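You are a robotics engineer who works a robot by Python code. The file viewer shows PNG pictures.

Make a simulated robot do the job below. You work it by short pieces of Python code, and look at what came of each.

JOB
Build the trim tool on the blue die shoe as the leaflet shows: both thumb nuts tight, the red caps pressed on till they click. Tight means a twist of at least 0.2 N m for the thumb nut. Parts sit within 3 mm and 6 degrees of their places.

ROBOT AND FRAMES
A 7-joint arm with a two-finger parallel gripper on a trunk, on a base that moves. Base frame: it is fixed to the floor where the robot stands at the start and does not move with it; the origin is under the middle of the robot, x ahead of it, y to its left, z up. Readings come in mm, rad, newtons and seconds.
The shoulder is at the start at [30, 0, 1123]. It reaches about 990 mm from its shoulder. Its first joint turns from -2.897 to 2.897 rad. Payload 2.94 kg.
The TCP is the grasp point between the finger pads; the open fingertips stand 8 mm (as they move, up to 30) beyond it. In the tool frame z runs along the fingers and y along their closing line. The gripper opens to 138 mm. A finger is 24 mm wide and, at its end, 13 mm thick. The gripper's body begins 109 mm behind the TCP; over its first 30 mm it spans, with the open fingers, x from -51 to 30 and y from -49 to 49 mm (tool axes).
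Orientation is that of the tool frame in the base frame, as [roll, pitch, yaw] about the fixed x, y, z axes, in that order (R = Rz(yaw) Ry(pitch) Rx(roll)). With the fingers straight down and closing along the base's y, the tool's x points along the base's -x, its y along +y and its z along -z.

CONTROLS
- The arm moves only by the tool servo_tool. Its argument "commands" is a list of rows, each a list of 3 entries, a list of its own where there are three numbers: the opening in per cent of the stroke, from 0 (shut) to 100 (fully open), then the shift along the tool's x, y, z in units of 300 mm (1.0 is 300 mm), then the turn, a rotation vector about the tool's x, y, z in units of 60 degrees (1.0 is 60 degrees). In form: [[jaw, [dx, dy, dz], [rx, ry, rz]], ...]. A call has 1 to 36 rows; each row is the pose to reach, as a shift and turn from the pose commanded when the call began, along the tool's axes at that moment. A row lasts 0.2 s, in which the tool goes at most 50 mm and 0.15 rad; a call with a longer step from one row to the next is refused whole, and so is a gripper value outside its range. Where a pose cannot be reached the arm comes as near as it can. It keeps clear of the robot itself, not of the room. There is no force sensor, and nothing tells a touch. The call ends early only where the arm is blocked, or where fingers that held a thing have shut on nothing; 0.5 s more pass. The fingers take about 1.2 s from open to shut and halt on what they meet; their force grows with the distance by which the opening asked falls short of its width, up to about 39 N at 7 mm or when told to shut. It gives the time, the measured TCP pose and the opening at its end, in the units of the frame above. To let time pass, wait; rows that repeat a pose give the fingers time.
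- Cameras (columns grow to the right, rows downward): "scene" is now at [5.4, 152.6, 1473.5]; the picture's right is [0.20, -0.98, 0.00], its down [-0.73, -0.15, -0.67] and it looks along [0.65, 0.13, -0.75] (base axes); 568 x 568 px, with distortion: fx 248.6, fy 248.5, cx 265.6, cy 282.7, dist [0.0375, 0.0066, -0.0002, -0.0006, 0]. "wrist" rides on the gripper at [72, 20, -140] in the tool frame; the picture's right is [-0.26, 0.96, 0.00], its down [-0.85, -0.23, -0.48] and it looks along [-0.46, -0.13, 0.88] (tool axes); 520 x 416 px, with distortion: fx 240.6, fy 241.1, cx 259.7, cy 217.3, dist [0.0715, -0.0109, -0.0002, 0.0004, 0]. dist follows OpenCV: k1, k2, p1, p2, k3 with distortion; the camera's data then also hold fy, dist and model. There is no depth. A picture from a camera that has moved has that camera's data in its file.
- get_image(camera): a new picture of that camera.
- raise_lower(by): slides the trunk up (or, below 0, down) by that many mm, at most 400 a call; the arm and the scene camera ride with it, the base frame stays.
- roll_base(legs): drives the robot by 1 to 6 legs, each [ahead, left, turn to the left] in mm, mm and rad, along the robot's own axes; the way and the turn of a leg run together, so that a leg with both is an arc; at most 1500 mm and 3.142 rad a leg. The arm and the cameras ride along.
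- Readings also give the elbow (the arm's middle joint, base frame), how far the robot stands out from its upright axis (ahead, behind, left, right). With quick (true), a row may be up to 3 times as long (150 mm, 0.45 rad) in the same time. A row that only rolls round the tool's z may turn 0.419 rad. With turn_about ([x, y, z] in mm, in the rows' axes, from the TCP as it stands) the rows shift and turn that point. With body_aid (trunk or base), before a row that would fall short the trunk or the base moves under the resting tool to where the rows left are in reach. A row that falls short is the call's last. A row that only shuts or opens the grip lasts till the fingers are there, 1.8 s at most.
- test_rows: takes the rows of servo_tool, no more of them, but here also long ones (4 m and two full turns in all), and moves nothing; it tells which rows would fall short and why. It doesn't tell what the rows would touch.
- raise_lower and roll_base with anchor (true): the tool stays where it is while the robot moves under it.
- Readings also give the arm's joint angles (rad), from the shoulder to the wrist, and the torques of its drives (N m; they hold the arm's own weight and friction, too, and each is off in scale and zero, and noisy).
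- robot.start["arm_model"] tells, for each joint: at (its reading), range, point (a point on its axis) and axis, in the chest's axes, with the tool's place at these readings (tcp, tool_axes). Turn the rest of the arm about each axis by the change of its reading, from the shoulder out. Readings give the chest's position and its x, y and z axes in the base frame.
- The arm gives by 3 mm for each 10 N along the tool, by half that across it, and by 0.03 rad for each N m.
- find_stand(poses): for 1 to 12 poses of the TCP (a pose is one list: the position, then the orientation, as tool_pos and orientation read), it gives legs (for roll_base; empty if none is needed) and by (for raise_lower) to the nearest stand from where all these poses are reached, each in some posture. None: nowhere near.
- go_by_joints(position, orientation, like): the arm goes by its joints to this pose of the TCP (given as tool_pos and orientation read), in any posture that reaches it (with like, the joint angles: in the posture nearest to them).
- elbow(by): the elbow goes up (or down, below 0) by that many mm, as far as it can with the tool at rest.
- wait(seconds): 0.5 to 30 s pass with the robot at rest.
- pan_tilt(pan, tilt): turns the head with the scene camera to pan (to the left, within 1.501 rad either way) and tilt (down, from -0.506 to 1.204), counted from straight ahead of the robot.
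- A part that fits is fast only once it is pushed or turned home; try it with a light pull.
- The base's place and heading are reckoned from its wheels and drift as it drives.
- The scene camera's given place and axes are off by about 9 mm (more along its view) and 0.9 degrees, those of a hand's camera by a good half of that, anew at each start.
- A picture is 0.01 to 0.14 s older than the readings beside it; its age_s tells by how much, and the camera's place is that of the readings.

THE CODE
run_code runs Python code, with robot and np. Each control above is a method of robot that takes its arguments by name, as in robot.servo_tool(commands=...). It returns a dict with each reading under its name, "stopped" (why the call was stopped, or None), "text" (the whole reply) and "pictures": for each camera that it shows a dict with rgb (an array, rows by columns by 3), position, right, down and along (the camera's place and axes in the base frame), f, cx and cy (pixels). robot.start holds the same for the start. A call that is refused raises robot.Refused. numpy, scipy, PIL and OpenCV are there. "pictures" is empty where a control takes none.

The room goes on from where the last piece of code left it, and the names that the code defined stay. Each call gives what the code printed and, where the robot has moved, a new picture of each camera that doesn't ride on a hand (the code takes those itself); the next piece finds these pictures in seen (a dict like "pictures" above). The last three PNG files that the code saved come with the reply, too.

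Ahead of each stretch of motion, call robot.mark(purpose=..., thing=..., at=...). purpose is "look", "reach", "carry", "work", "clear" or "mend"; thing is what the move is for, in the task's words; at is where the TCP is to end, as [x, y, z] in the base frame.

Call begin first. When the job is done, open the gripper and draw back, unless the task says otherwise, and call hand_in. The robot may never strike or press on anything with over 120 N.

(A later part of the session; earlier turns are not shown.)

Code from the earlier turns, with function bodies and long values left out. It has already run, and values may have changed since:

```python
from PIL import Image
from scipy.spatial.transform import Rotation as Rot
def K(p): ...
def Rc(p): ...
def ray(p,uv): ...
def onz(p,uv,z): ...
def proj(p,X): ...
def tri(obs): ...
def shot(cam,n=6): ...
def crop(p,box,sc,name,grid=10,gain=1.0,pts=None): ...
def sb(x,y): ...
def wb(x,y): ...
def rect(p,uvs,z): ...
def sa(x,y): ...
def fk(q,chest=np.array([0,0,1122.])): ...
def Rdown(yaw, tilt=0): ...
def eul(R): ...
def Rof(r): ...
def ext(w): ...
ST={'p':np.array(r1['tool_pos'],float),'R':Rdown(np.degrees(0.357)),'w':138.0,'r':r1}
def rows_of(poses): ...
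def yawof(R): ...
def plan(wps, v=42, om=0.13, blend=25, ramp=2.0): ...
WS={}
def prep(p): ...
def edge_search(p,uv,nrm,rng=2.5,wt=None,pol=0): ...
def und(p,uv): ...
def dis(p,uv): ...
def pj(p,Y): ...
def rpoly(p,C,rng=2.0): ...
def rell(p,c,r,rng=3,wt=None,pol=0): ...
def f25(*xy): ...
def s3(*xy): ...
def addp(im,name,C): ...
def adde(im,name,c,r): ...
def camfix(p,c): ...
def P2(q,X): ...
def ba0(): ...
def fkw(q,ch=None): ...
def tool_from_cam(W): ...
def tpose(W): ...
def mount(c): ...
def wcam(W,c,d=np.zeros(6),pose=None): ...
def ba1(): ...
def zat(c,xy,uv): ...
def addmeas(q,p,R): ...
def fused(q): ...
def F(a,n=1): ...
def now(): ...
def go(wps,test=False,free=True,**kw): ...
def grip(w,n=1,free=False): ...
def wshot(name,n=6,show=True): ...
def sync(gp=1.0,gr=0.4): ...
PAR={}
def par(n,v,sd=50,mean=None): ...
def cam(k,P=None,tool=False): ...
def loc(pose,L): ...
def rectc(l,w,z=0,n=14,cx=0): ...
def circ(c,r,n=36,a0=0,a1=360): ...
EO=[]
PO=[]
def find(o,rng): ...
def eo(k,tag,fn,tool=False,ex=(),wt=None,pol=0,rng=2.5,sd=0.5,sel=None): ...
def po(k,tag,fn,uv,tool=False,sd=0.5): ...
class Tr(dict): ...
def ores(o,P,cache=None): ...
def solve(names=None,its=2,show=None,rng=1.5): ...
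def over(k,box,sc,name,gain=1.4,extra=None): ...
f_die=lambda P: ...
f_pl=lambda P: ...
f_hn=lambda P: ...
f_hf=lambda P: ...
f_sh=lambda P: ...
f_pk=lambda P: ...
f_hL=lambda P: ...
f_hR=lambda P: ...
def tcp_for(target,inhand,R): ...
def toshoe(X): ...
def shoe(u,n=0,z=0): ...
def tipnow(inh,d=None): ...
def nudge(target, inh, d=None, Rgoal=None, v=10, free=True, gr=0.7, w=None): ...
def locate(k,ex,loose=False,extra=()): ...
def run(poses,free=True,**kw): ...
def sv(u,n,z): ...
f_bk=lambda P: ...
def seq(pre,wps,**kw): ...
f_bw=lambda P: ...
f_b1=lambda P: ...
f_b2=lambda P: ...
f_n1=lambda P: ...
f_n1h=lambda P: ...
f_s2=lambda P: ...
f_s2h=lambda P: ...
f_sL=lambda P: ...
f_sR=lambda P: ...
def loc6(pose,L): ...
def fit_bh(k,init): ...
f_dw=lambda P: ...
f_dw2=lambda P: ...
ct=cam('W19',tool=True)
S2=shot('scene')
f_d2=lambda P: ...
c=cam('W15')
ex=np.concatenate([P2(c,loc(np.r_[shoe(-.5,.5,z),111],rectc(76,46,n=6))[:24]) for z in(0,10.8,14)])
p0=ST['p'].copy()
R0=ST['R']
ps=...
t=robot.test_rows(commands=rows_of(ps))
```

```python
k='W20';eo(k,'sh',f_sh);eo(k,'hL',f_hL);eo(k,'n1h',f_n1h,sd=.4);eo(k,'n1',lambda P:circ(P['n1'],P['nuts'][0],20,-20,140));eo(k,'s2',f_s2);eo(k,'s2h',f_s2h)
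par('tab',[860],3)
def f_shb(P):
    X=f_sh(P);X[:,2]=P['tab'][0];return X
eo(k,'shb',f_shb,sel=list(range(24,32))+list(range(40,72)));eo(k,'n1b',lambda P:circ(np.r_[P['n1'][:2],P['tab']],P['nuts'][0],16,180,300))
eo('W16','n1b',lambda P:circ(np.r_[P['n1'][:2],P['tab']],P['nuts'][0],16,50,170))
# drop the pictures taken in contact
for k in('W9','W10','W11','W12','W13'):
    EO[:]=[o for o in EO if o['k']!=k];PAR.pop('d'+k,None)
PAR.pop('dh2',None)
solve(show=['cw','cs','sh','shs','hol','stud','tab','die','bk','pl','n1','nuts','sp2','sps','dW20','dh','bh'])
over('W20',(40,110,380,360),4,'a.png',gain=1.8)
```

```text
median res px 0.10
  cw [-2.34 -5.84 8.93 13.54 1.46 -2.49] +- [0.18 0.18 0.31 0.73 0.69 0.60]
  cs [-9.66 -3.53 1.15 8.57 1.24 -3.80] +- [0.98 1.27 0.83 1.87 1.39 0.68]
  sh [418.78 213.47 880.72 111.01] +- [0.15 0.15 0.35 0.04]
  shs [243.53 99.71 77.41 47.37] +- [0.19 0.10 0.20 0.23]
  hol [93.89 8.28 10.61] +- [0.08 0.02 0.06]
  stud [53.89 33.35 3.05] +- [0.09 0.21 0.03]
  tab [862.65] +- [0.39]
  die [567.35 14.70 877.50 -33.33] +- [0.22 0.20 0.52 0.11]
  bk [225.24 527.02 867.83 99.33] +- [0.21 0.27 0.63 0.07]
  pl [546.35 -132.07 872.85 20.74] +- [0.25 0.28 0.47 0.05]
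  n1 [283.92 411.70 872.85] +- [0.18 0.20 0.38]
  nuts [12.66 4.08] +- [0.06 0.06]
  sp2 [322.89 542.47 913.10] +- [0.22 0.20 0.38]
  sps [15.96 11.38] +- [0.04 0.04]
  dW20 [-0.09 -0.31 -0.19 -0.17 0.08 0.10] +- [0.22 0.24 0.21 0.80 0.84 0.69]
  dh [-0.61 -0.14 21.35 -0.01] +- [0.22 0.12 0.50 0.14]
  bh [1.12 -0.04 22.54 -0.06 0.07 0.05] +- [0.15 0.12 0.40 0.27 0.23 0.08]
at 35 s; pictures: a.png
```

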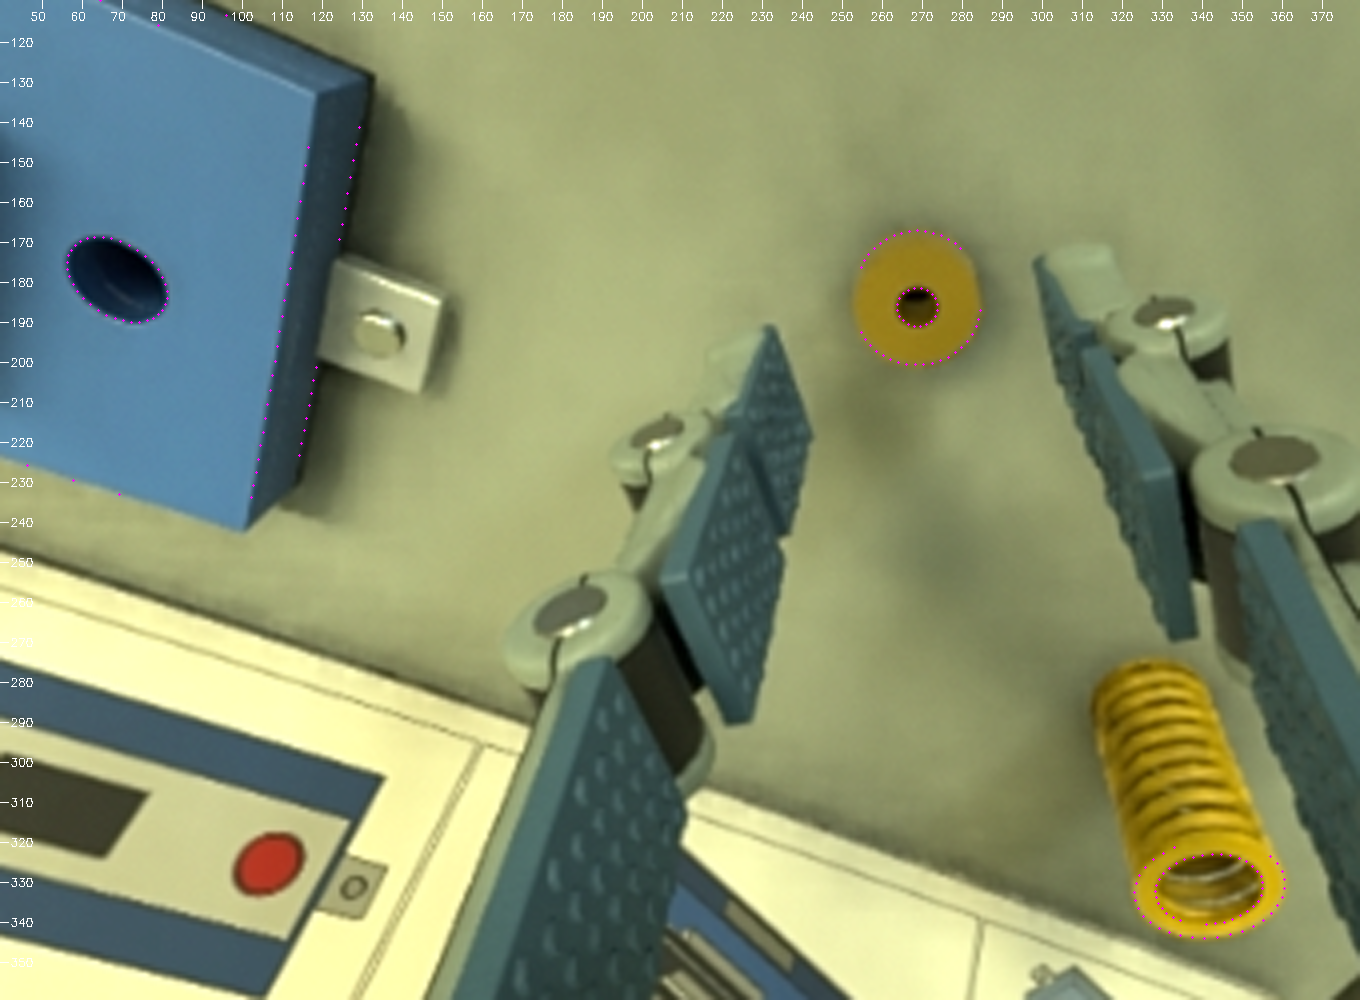

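```python
EO[:]=[o for o in EO if o['tag'] not in('shb',)]
p,R=cam('W20')['T']
go([(ST['p']+np.r_[PAR['n1'][:2],894]-p,Rot.from_rotvec([.003,-.001,0]).as_matrix()@ST['R'],38)],v=15,ramp=1.5)
r=grip(0);W21=wshot('W21',show=False)
def fit_nut(k,init):
    par('nh',init,[3,3,.4]);EO[:]=[o for o in EO if not o['tag'].startswith('nh')]
    eo(k,'nh0',lambda P:circ(P['nh'],P['nuts'][1],24),tool=True,rng=3);eo(k,'nh1',lambda P:circ(P['nh'],P['nuts'][0],20,125,235),tool=True,rng=3);solve(['nh'],its=3)
p,R=now();fit_nut('W21',R.T@(PAR['n1']-p));over('W21',(220,160,320,260),9,'a.png',gain=1.8)
```

```text
t 35.9 at [285.0 411.7 895.1] yaw 59.91 w 37.8 | err [1.8 -0.2 1.1] [4.9 -1.6 -1.6] | read err [1.0 -0.5 0.1] [4.7 -1.6 1.4] 
   q [-0.74, 0.382, 0.099, 2.201, -0.068, 0.552, 0.202] tq [1.51, -9.77, -0.03, -3.69, 0.09, -0.21, -0.05] dchest [0.4 0.5 1.4]
t 36.7 at [284.5 410.8 894.7] yaw 59.96 w 25.1 | err [1.2 -1.2 0.7] [3.3 -0.2 -0.7] | read err [1.0 -0.6 -0.0] [5.7 0.1 1.4] 
   q [-0.738, 0.382, 0.101, 2.203, -0.068, 0.552, 0.201] tq [0.38, -9.51, 0.25, -4.38, 0.0, -0.11, 0.0] dchest [0.4 0.5 1.4]
   cam err [1.6 -0.6 0.6] [4.8 -1.1 0.4]
median res px 0.20
  nh [-0.60 -0.02 21.76] +- [0.21 0.10 0.38]
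at 37 s; pictures: scene, a.png
```

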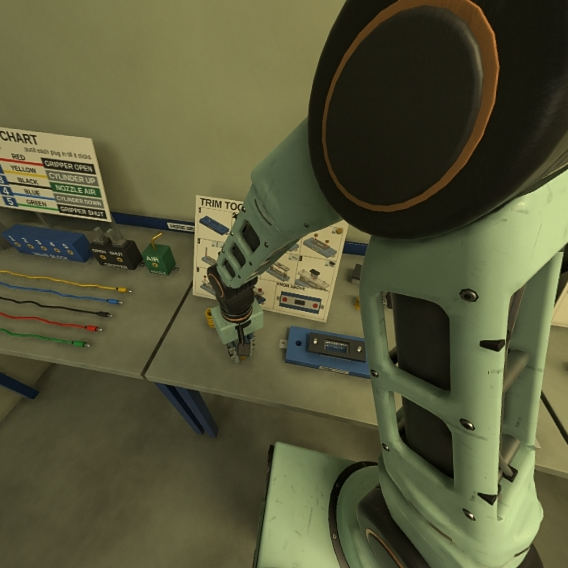

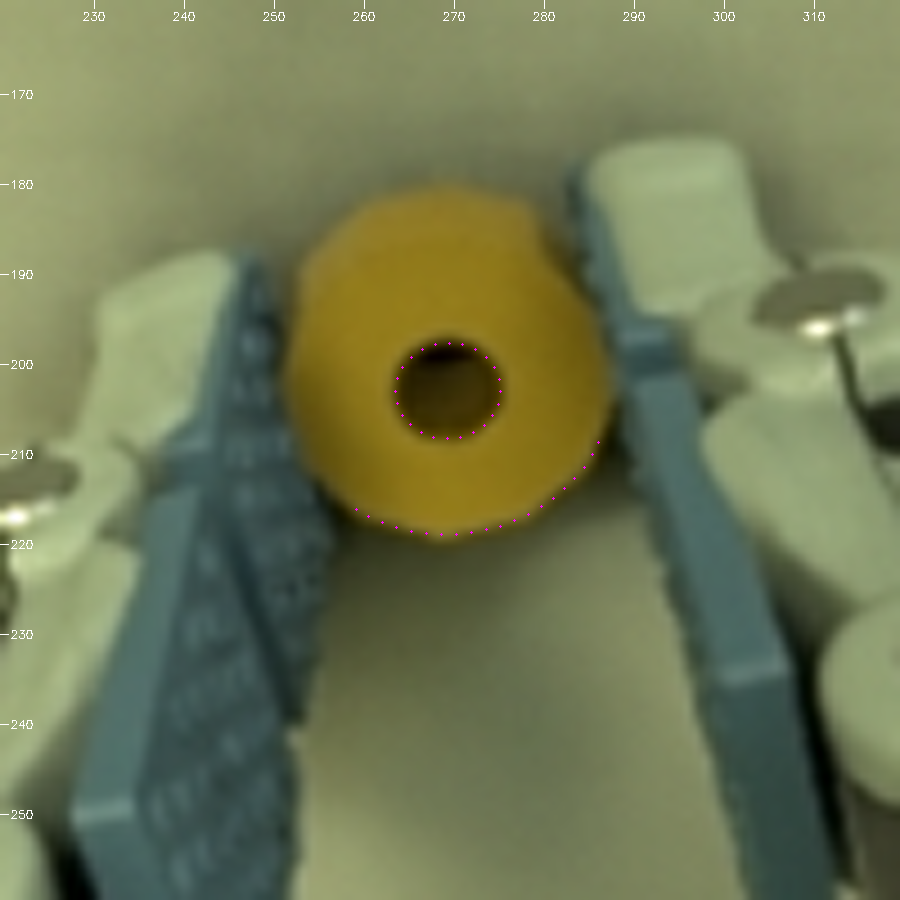

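```python
inh=PAR['nh']+[0,0,12.5];Rt=Rdown(196);pt=tcp_for(shoe(53.9,0,37.5),inh,Rt)
robot.mark(purpose='carry',thing='first thumb nut',at=[float(v) for v in pt-[0,0,6]])
sync(.25,.25)
ps=plan([(ST['p']+[0,0,70],Rdown(70),0),(pt+[0,0,28],Rdown(192),0),(pt,Rt,0)],blend=15,om=.14)
t=robot.test_rows(commands=rows_of(ps));print(len(ps),t['text'])
if 'every row is in reach' in t['text']: run(ps);W22=wshot('W22')
```

```text
20 every row is in reach
t 41.1 at [399.5 264.2 951.7] yaw -163.81 w 25.1 | err [-0.5 0.2 -0.8] [1.8 -5.3 3.4] | read err [-0.5 0.2 -1.0] [2.2 -5.6 3.7] 
   q [-0.115, 0.141, 0.216, 2.321, -0.051, 0.679, -2.697] tq [0.43, -7.43, 0.36, -4.64, -0.05, -0.12, 0.04] dchest [0.5 0.6 1.4]
   cam err [-0.7 0.6 -0.5] [1.1 -4.5 2.0]
at 41 s; pictures: scene, w.png
```

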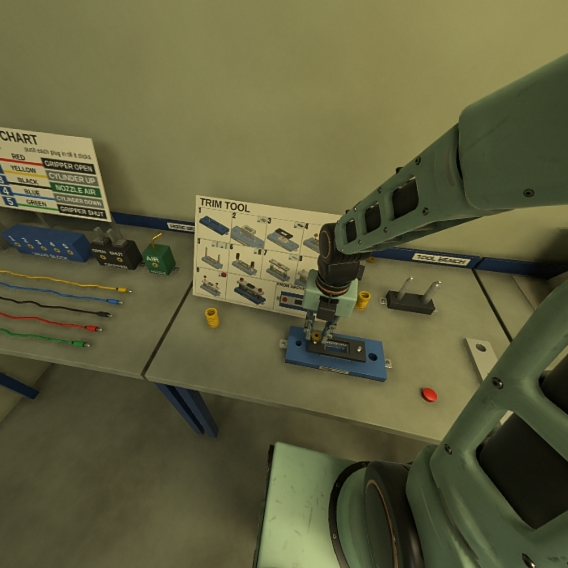

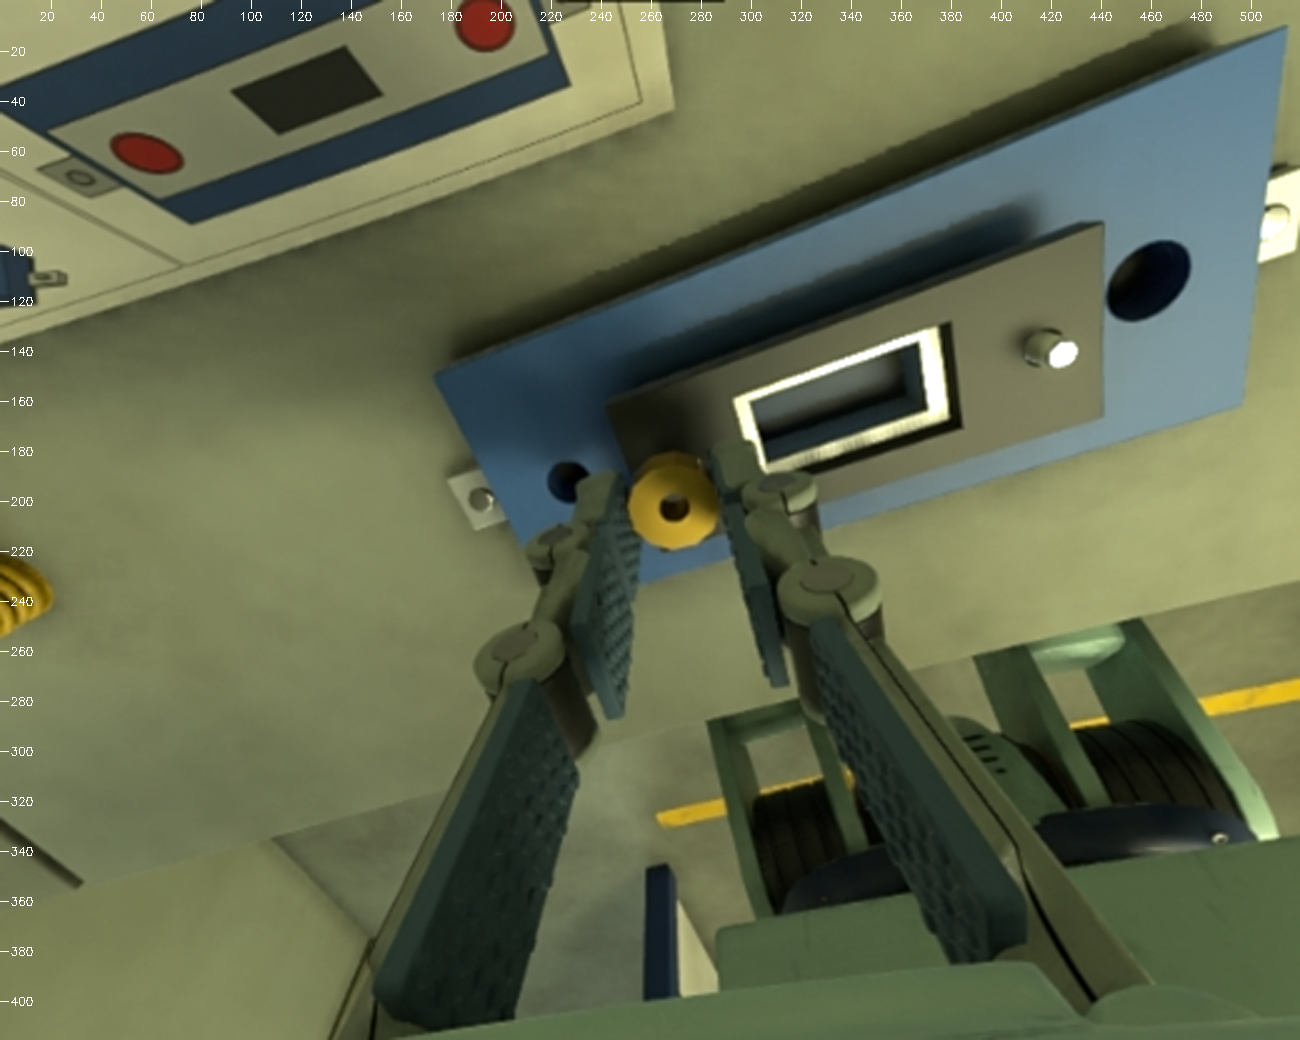

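```python
heldn=f25(575,478,625,468,670,448,710,445,755,435,820,480,885,570,1030,930,1030,1040,335,1040,470,660,525,540)
k='W22';eo(k,'sh',f_sh,ex=[heldn],sel=range(24,96));eo(k,'hL',f_hL,ex=[heldn]);eo(k,'hR',f_hR);eo(k,'sR',f_sR,rng=1.5,sd=.8)
par('bk2',np.r_[shoe(-.5,.5,21.5),111]);f_bk2=lambda P:loc(P['bk2'],rectc(138,54,n=20));f_bw2=lambda P:loc(P['bk2'],rectc(62.2,32.3))
eo(k,'bk2',f_bk2,ex=[heldn],sel=range(20,80));eo(k,'bw2',f_bw2,ex=[heldn],sd=1)
solve(show=['cw','sh','shs','hol','stud','bk2','dW22','nh','n1']);print(F(toshoe(PAR['bk2'][:3]),2))
fit_nut('W22',PAR['nh']);inh=PAR['nh']+[0,0,12.5]
p,R=cam('W22')['T'];print(F(toshoe(p+R@inh),2),F(R[:2,2]*1000))
over('W22',(160,0,520,250),3.8,'a.png',gain=1.4)
```

```text
median res px 0.10
  cw [-2.35 -5.95 9.03 13.07 1.43 -2.21] +- [0.17 0.16 0.30 0.66 0.65 0.61]
  sh [418.77 213.45 880.26 110.99] +- [0.13 0.13 0.35 0.04]
  shs [243.52 99.74 77.44 47.40] +- [0.18 0.10 0.20 0.23]
  hol [93.92 8.28 10.68] +- [0.08 0.02 0.04]
  stud [53.92 33.33 3.06] +- [0.09 0.19 0.03]
  bk2 [418.62 212.12 901.80 110.99] +- [0.20 0.22 0.42 0.22]
  dW22 [0.21 0.30 0.76 -0.51 -0.27 -0.02] +- [0.20 0.19 0.17 0.79 0.84 0.69]
  nh [-0.58 -0.08 21.81] +- [0.26 0.14 0.39]
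  n1 [283.71 411.79 873.24] +- [0.18 0.19 0.40]
[-1.18 0.61 21.54]
median res px 0.10
  nh [-0.54 -0.04 21.73] +- [0.22 0.10 0.39]
[54.70 -0.15 38.07] [5.2 1.0]
at 41 s; pictures: a.png
```

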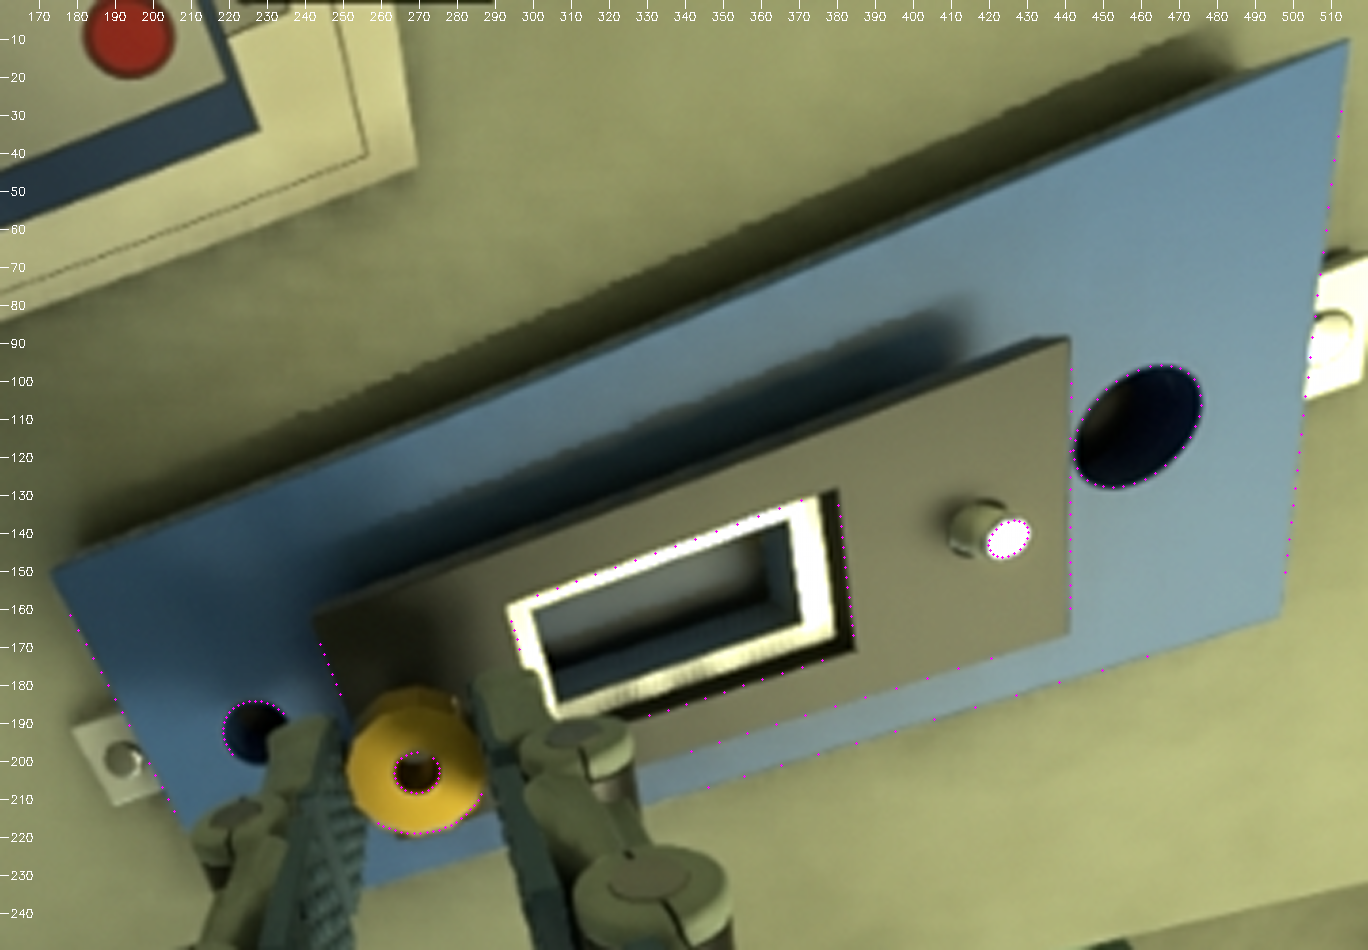

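```python
def where(k,inh,ex,extra=None):
    W=wshot(k,n=4,show=False);par('d'+k,np.zeros(6),[1.5,1.5,1.5,2,2,2])
    eo(k,'sh',f_sh,ex=ex,rng=2.5,sd=.8)
    for t,f in (extra if extra is not None else [('hL',f_hL),('hR',f_hR)]): eo(k,t,f,ex=ex,rng=3)
    solve(['d'+k],show=['d'+k]);p,R=cam(k)['T'];e=toshoe(p+R@inh);print('  IN SHOE',F(e,2),'yaw %.1f'%yawof(R),'tilt',F(R[:2,2]*1000));return e
def drop(k):
    EO[:]=[o for o in EO if o['k']!=k];PO[:]=[o for o in PO if o['k']!=k];PAR.pop('d'+k,None)
p0=ST['p'].copy();R0=Rot.from_rotvec([0,.003,0]).as_matrix()@ST['R']
go([(p0+sv(-.8,.15,-3),R0,0),(p0+sv(-.8,.15,-9),R0,0)],v=4,blend=0,ramp=1,free=False)
e=where('W23',inh,[heldn]);crop(WS['W23'],(200,140,340,260),8,'a.png',gain=1.5);
```

```text
t 42.1 at [398.9 263.2 942.7] yaw -163.87 w 25.1 | err [-1.3 0.0 -0.8] [-3.9 -0.3 2.3] | read err [-0.3 0.5 1.3] [-4.3 -1.1 1.8] 
   q [-0.117, 0.166, 0.213, 2.325, -0.059, 0.66, -2.691] tq [2.0, -7.0, -0.03, -5.09, -0.1, -0.11, -0.01] dchest [0.4 0.6 1.4]
   cam err [-0.5 0.0 1.4] [-4.0 0.3 4.0]
median res px 0.12
  dW23 [1.16 0.83 1.40 -0.25 0.47 -0.26] +- [0.17 0.19 0.20 1.65 1.90 0.84]
  IN SHOE [53.88 0.04 29.60] yaw -163.9 tilt [-3.2 -4.1]
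at 42 s; pictures: scene, a.png
```

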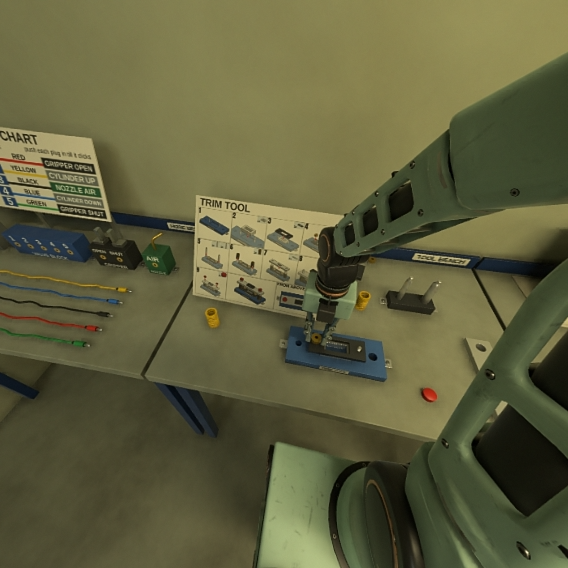

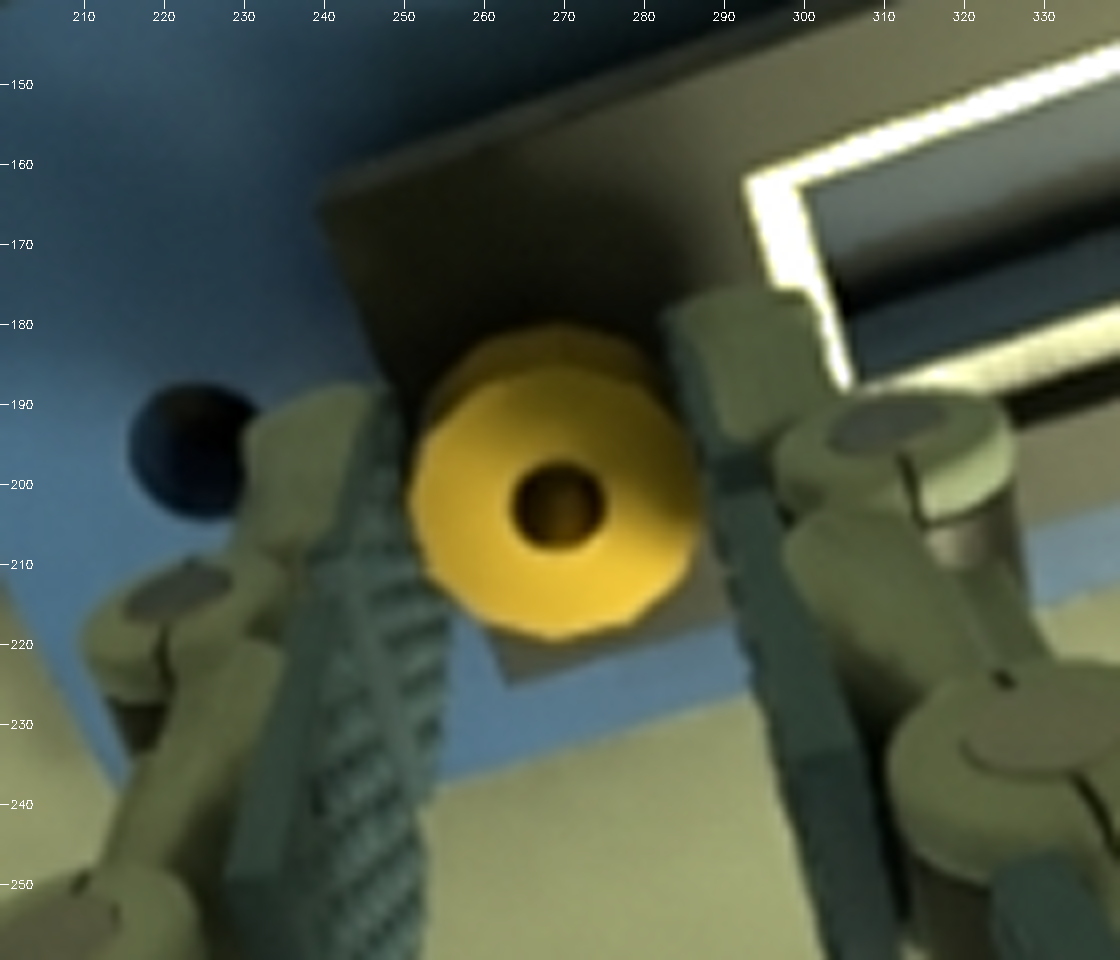

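```python
drop('W23')
go([(ST['p']+[0,0,-4.5],ST['R'],0)],v=3,ramp=1,free=False)
e=where('W24',inh,[heldn]);drop('W24')
```

```text
t 42.8 at [399.6 264.3 941.6] yaw -163.80 w 25.1 | err [-0.5 1.2 2.6] [-1.5 0.2 3.4] | read err [-1.5 0.4 5.7] [-2.9 1.4 1.8] 
   q [-0.115, 0.171, 0.215, 2.323, -0.058, 0.656, -2.693] tq [2.17, -4.14, -0.52, -3.33, -0.7, -0.75, -0.05] dchest [-0.8 0.5 0.5]
   cam err [0.5 1.3 4.5] [-3.1 -1.2 0.9]
median res px 0.13
  dW24 [0.09 -0.31 1.61 -1.04 0.72 -1.91] +- [0.17 0.19 0.20 1.64 1.91 0.84]
  IN SHOE [54.07 0.38 28.68] yaw -163.9 tilt [-3.9 -2.5]
at 43 s; pictures: scene
```

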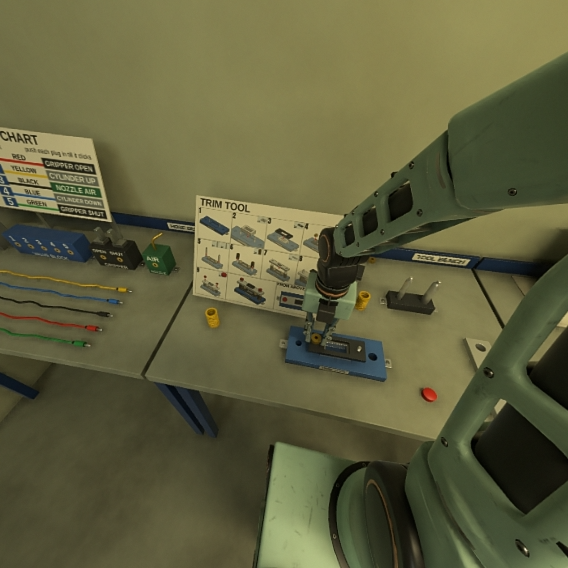

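```python
def twist(deg,dz,ctr,step=0.3,w=0):
    n=max(int(np.ceil(abs(np.radians(deg))/step)),1);p0=ST['p'].copy();R0=ST['R'].copy();c0=p0+R0@np.array(ctr);ps=[]
    for i in range(1,n+1):
        R=R0@Rot.from_rotvec([0,0,np.radians(deg)*i/n]).as_matrix();ps.append((c0+[0,0,dz*i/n]-R@np.array(ctr),R,w))
    return run(ps,free=False)
robot.mark(purpose='work',thing='first thumb nut',at=[float(v) for v in ST['p']-[0,0,4]])
try: twist(110,0,[-.5,0,30])
except robot.Refused as ex_:
    print(ex_);twist(110,0,[-.5,0,30],step=.148)
e=where('W25',inh,[heldn]);drop('W25');crop(WS['W25'],(0,0,520,416),2.5,'w.png',grid=20,gain=1.3);
```

```text
t 44.6 at [399.6 264.1 942.3] yaw 86.28 w 25.1 | err [-0.0 1.6 3.3] [5.4 -0.6 4.9] | read err [-0.9 1.0 5.3] [7.2 -0.9 3.6] 
   q [-0.335, 0.164, -0.024, 2.33, 0.017, 0.646, -0.85] tq [2.22, -5.41, -0.88, -3.89, -0.46, -0.48, -0.04] dchest [-0.7 0.6 0.2]
   cam err [-0.1 1.2 3.8] [1.9 -2.1 3.9]
median res px 0.08
  dW25 [0.07 -0.50 0.55 -0.40 0.04 -0.11] +- [0.21 0.23 0.35 1.92 1.92 1.17]
  IN SHOE [54.32 -0.40 28.38] yaw 86.3 tilt [-2.5 5.0]
at 45 s; pictures: scene, w.png
```

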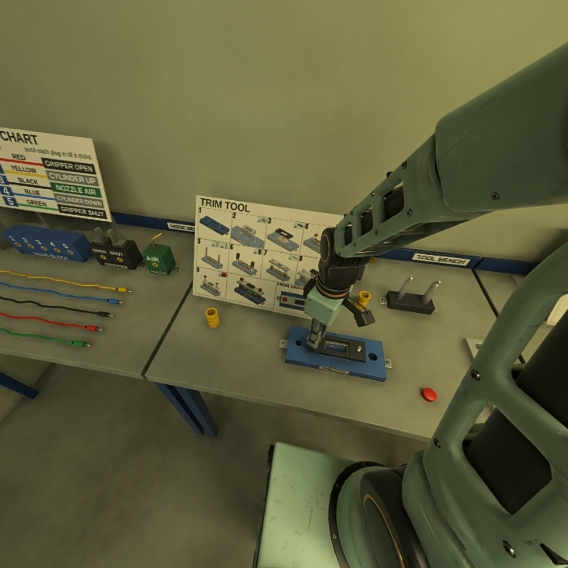

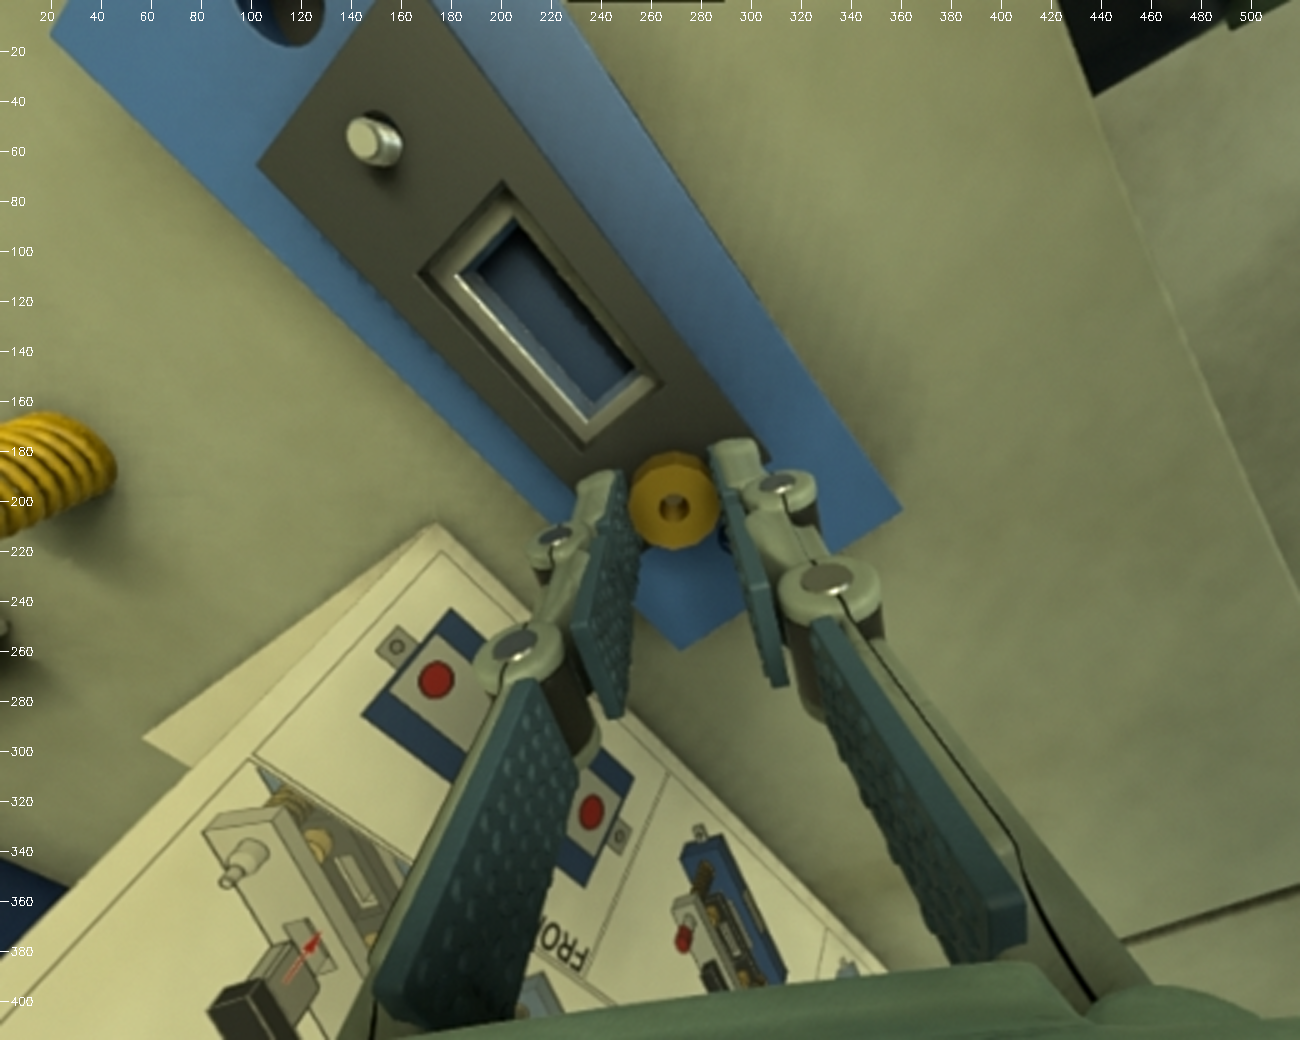

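```python
r=twist(105,-.4,[-.5,0,30],step=.35)
e=where('W26',inh,[heldn]);drop('W26')
lag=Rot.from_matrix(now()[1]@ST['R'].T).as_rotvec()[2]
if lag<0.012:
    r=twist(105,-.4,[-.5,0,30],step=.35)
    e=where('W27',inh,[heldn]);drop('W27');crop(WS['W27'],(0,0,520,416),2.5,'w.png',grid=20,gain=1.3)
crop(WS['W26'],(0,0,520,416),2.5,'a.png',grid=20,gain=1.3);
```

```text
t 46.2 at [400.0 264.0 942.1] yaw -18.63 w 24.8 | err [0.7 0.9 3.5] [4.8 0.7 6.5] | read err [0.2 -0.4 4.2] [5.6 -0.7 7.0] 
   q [-0.618, 0.175, -0.326, 2.33, 0.103, 0.648, 0.897] tq [1.52, -4.55, -0.36, -3.79, 0.04, -0.71, 0.11] dchest [-0.7 0.2 0.5]
   cam err [0.5 -0.2 3.9] [4.6 -0.0 8.2]
median res px 0.09
  dW26 [-0.25 -0.27 0.19 0.18 0.06 1.04] +- [0.15 0.13 0.32 1.63 1.96 1.02]
  IN SHOE [53.64 -0.56 27.76] yaw -18.6 tilt [-3.8 5.0]
t 47.8 at [400.4 264.2 941.4] yaw -123.87 w 24.8 | err [0.4 0.8 3.2] [3.4 -1.1 2.2] | read err [-0.8 -0.6 4.1] [2.8 -4.2 5.6] 
   q [-0.874, 0.201, -0.602, 2.328, 0.192, 0.656, 2.648] tq [1.87, -4.38, -1.4, -4.13, -0.55, -1.47, 0.07] dchest [-1.0 0.4 0.5]
   cam err [-0.4 2.2 4.1] [3.9 -1.8 5.4]
median res px 0.08
  dW27 [-0.55 -0.57 0.67 1.01 0.79 2.94] +- [0.16 0.14 0.25 1.65 1.84 0.84]
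  IN SHOE [53.55 0.17 27.60] yaw -123.7 tilt [-2.7 4.4]
at 48 s; pictures: scene, w.png, a.png
```

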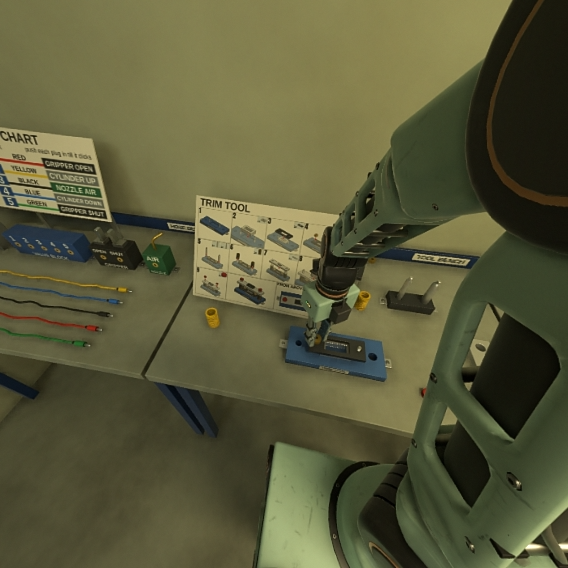

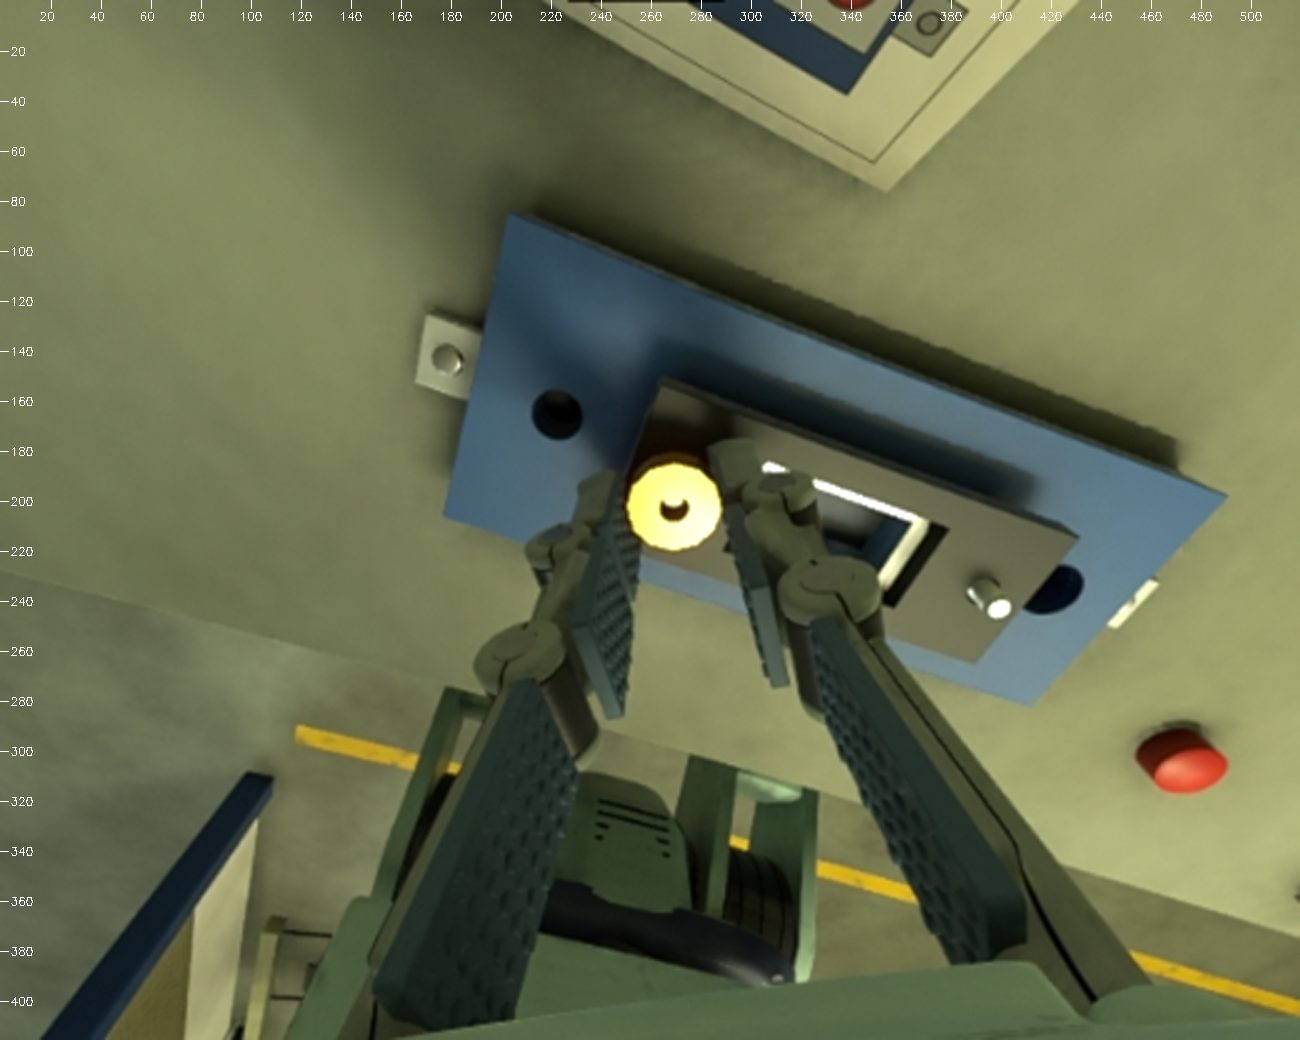

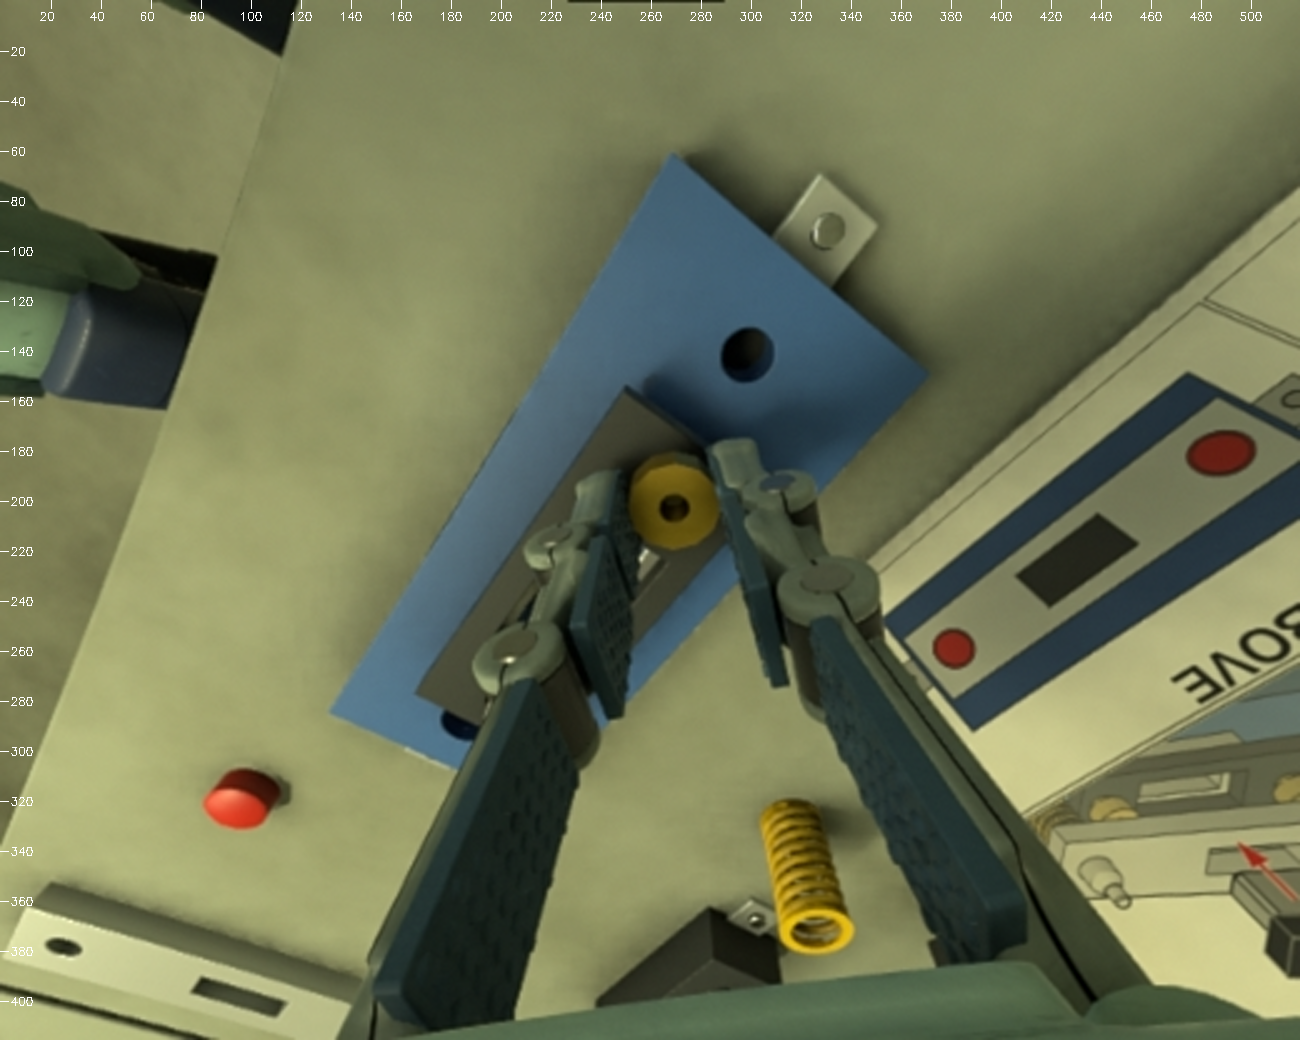

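```python
ims=[crop(WS[k],(245,175,295,225),7,'a.png',gain=1.3,grid=0) for k in('W22','W24','W26','W27')]
def twistposes(p0,R0,deg,dz,ctr,step,w):
    n=max(int(np.ceil(abs(np.radians(deg))/step)),1);c0=p0+R0@np.array(ctr);ps=[]
    for i in range(1,n+1):
        R=R0@Rot.from_rotvec([0,0,np.radians(deg)*i/n]).as_matrix();ps.append((c0+[0,0,dz*i/n]-R@np.array(ctr),R,w))
    return ps
def rewind(deg,shift):
    p0=ST['p']+shift;R0=ST['R']
    return run([(p0,R0,38),(p0,R0,38)]+twistposes(p0,R0,-deg,0,[0,0,0],.41,38),free=False)
c0=ST['p']+ST['R']@np.array([-.5,0,0])
rewind(330,c0-ST['p']+[0,0,2.3])
e=where('W28',[0,0,30],[heldn]);
ims.append(crop(WS['W28'],(245,175,295,225),7,'a.png',gain=1.3,grid=0));Image.fromarray(np.hstack(ims)).save('a.png')
def nutz(k,u,z0):
    par('nz',[z0,0,0],[5,.15,.15]);EO[:]=[o for o in EO if not o['tag'].startswith('nz')]
    eo(k,'nz0',lambda P:loc(P['sh'],circ([u+P['nz'][1],P['nz'][2],P['nz'][0]],P['nuts'][1],24)),rng=2.5);solve(['nz'],its=3);return PAR['nz'][0]
nutz('W28',53.9,40);drop('W28')
```

```text
t 51.7 at [399.6 263.2 938.7] yaw -153.52 w 37.9 | err [-0.1 0.2 -1.8] [-2.9 -1.7 8.4] | read err [0.8 0.9 -1.5] [-4.5 -1.9 9.2] 
   q [-0.11, 0.176, 0.22, 2.328, -0.066, 0.646, -2.866] tq [1.15, -7.19, 0.09, -4.28, -0.05, -0.07, 0.03] dchest [0.5 1.1 0.7]
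   cam err [-0.3 1.7 -1.1] [-4.7 -0.7 10.1]
median res px 0.12
  dW28 [0.29 0.47 1.28 -0.44 0.77 0.97] +- [0.17 0.18 0.20 1.69 1.88 0.84]
  IN SHOE [53.59 -0.25 29.75] yaw -153.5 tilt [-2.0 -3.4]
median res px 0.10
  nz [40.45 0.12 -0.02] +- [0.38 0.09 0.15]
at 52 s; pictures: scene, a.png
```

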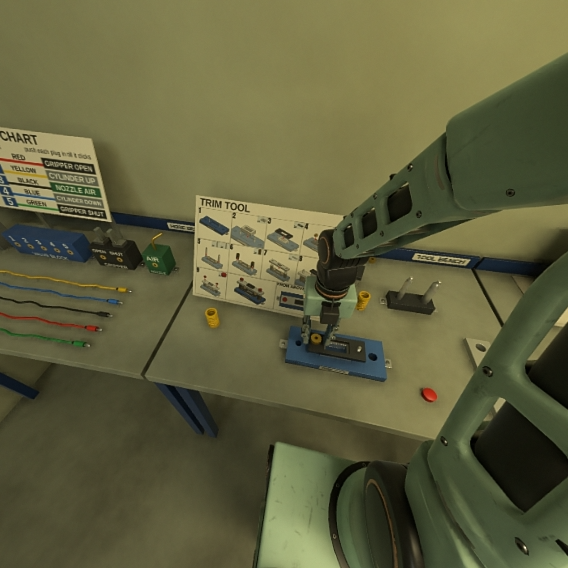

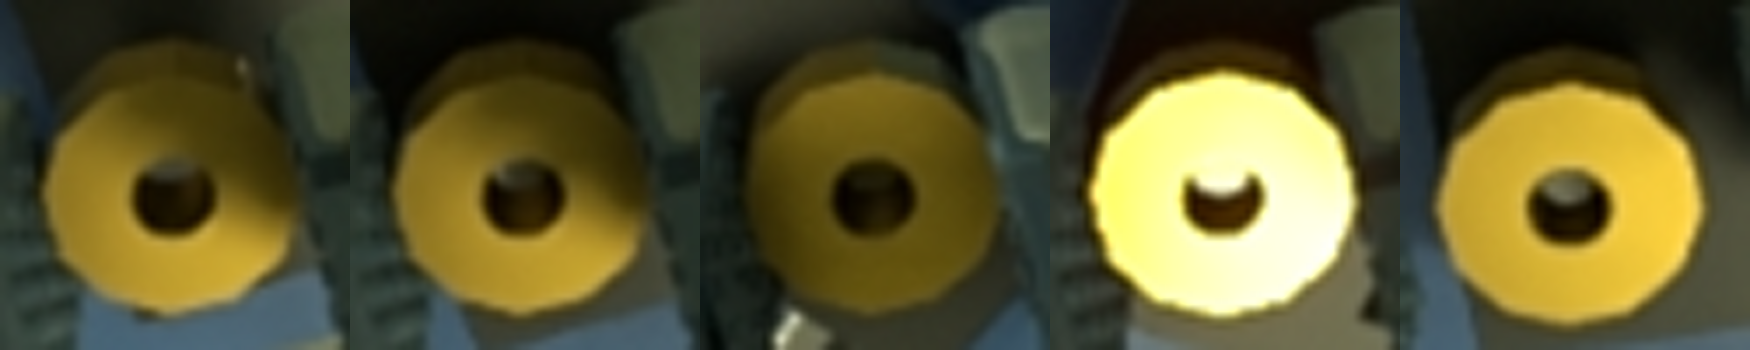

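```python
def lagz():
    r=ST['r'];return Rot.from_matrix(now()[1]@ST['R'].T).as_rotvec()[2],r['joint torques'][6]
def stroke(total=330,chunk=110,pitch=1.25):
    done=0
    while done<total-1:
        d=min(chunk,total-done);r=twist(d,-pitch*d/360,[0,0,0],step=.39);done+=d;l,t=lagz()
        if l>0.016 or abs(t)>0.3 or r['stopped']: print('RESISTANCE after',done,l,t);return True
    return False
grip(0);tight=stroke()
e=where('W29',[0,0,30],[heldn]);nutz('W29',53.9,39);drop('W29');crop(WS['W29'],(220,160,320,245),8,'a.png',gain=1.1);
```

```text
t 52.4 at [399.2 263.7 938.7] yaw -153.81 w 25.1 | err [-0.5 0.7 -1.7] [-3.0 -1.7 3.4] | read err [0.6 1.3 -1.6] [-2.7 -1.0 1.2] 
   q [-0.112, 0.176, 0.22, 2.328, -0.066, 0.646, -2.859] tq [1.53, -7.2, -0.11, -4.31, -0.19, -0.03, 0.01] dchest [0.5 1.2 0.7]
t 53.8 at [399.0 264.1 939.4] yaw 96.19 w 25.1 | err [-0.7 1.1 -0.7] [2.9 0.1 3.2] | read err [0.7 1.1 -1.5] [2.7 -0.1 2.1] 
   q [-0.328, 0.171, -0.014, 2.332, 0.012, 0.639, -1.016] tq [1.29, -7.21, 0.14, -4.46, 0.02, 0.0, 0.0] dchest [0.6 1.0 0.7]
t 55.6 at [399.2 263.6 940.1] yaw -13.71 w 25.1 | err [-0.5 0.6 0.4] [2.1 -0.8 5.1] | read err [-0.1 0.3 0.9] [4.9 -2.2 3.7] 
   q [-0.616, 0.178, -0.321, 2.334, 0.099, 0.641, 0.817] tq [1.03, -7.72, 0.04, -4.85, 0.03, -0.17, -0.08] dchest [1.0 0.8 -0.2]
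t 57.3 at [400.1 264.1 938.9] yaw -123.93 w 25.1 | err [0.4 1.1 -0.4] [0.0 -2.2 1.2] | read err [-0.1 0.4 1.0] [-1.3 -1.4 0.6] 
   q [-0.908, 0.213, -0.637, 2.33, 0.209, 0.651, 2.635] tq [1.2, -6.98, -0.64, -5.14, 0.17, -0.12, -0.03] dchest [1.1 0.3 0.6]
   cam err [-0.3 1.5 -0.2] [1.4 -0.4 2.6]
median res px 0.10
  dW29 [-0.38 -0.24 0.07 1.15 1.02 0.94] +- [0.16 0.13 0.25 1.65 1.84 0.85]
  IN SHOE [53.95 -0.23 28.73] yaw -123.9 tilt [-1.8 1.2]
median res px 0.10
  nz [39.36 -0.04 -0.02] +- [0.39 0.10 0.14]
at 57 s; pictures: scene, a.png
```

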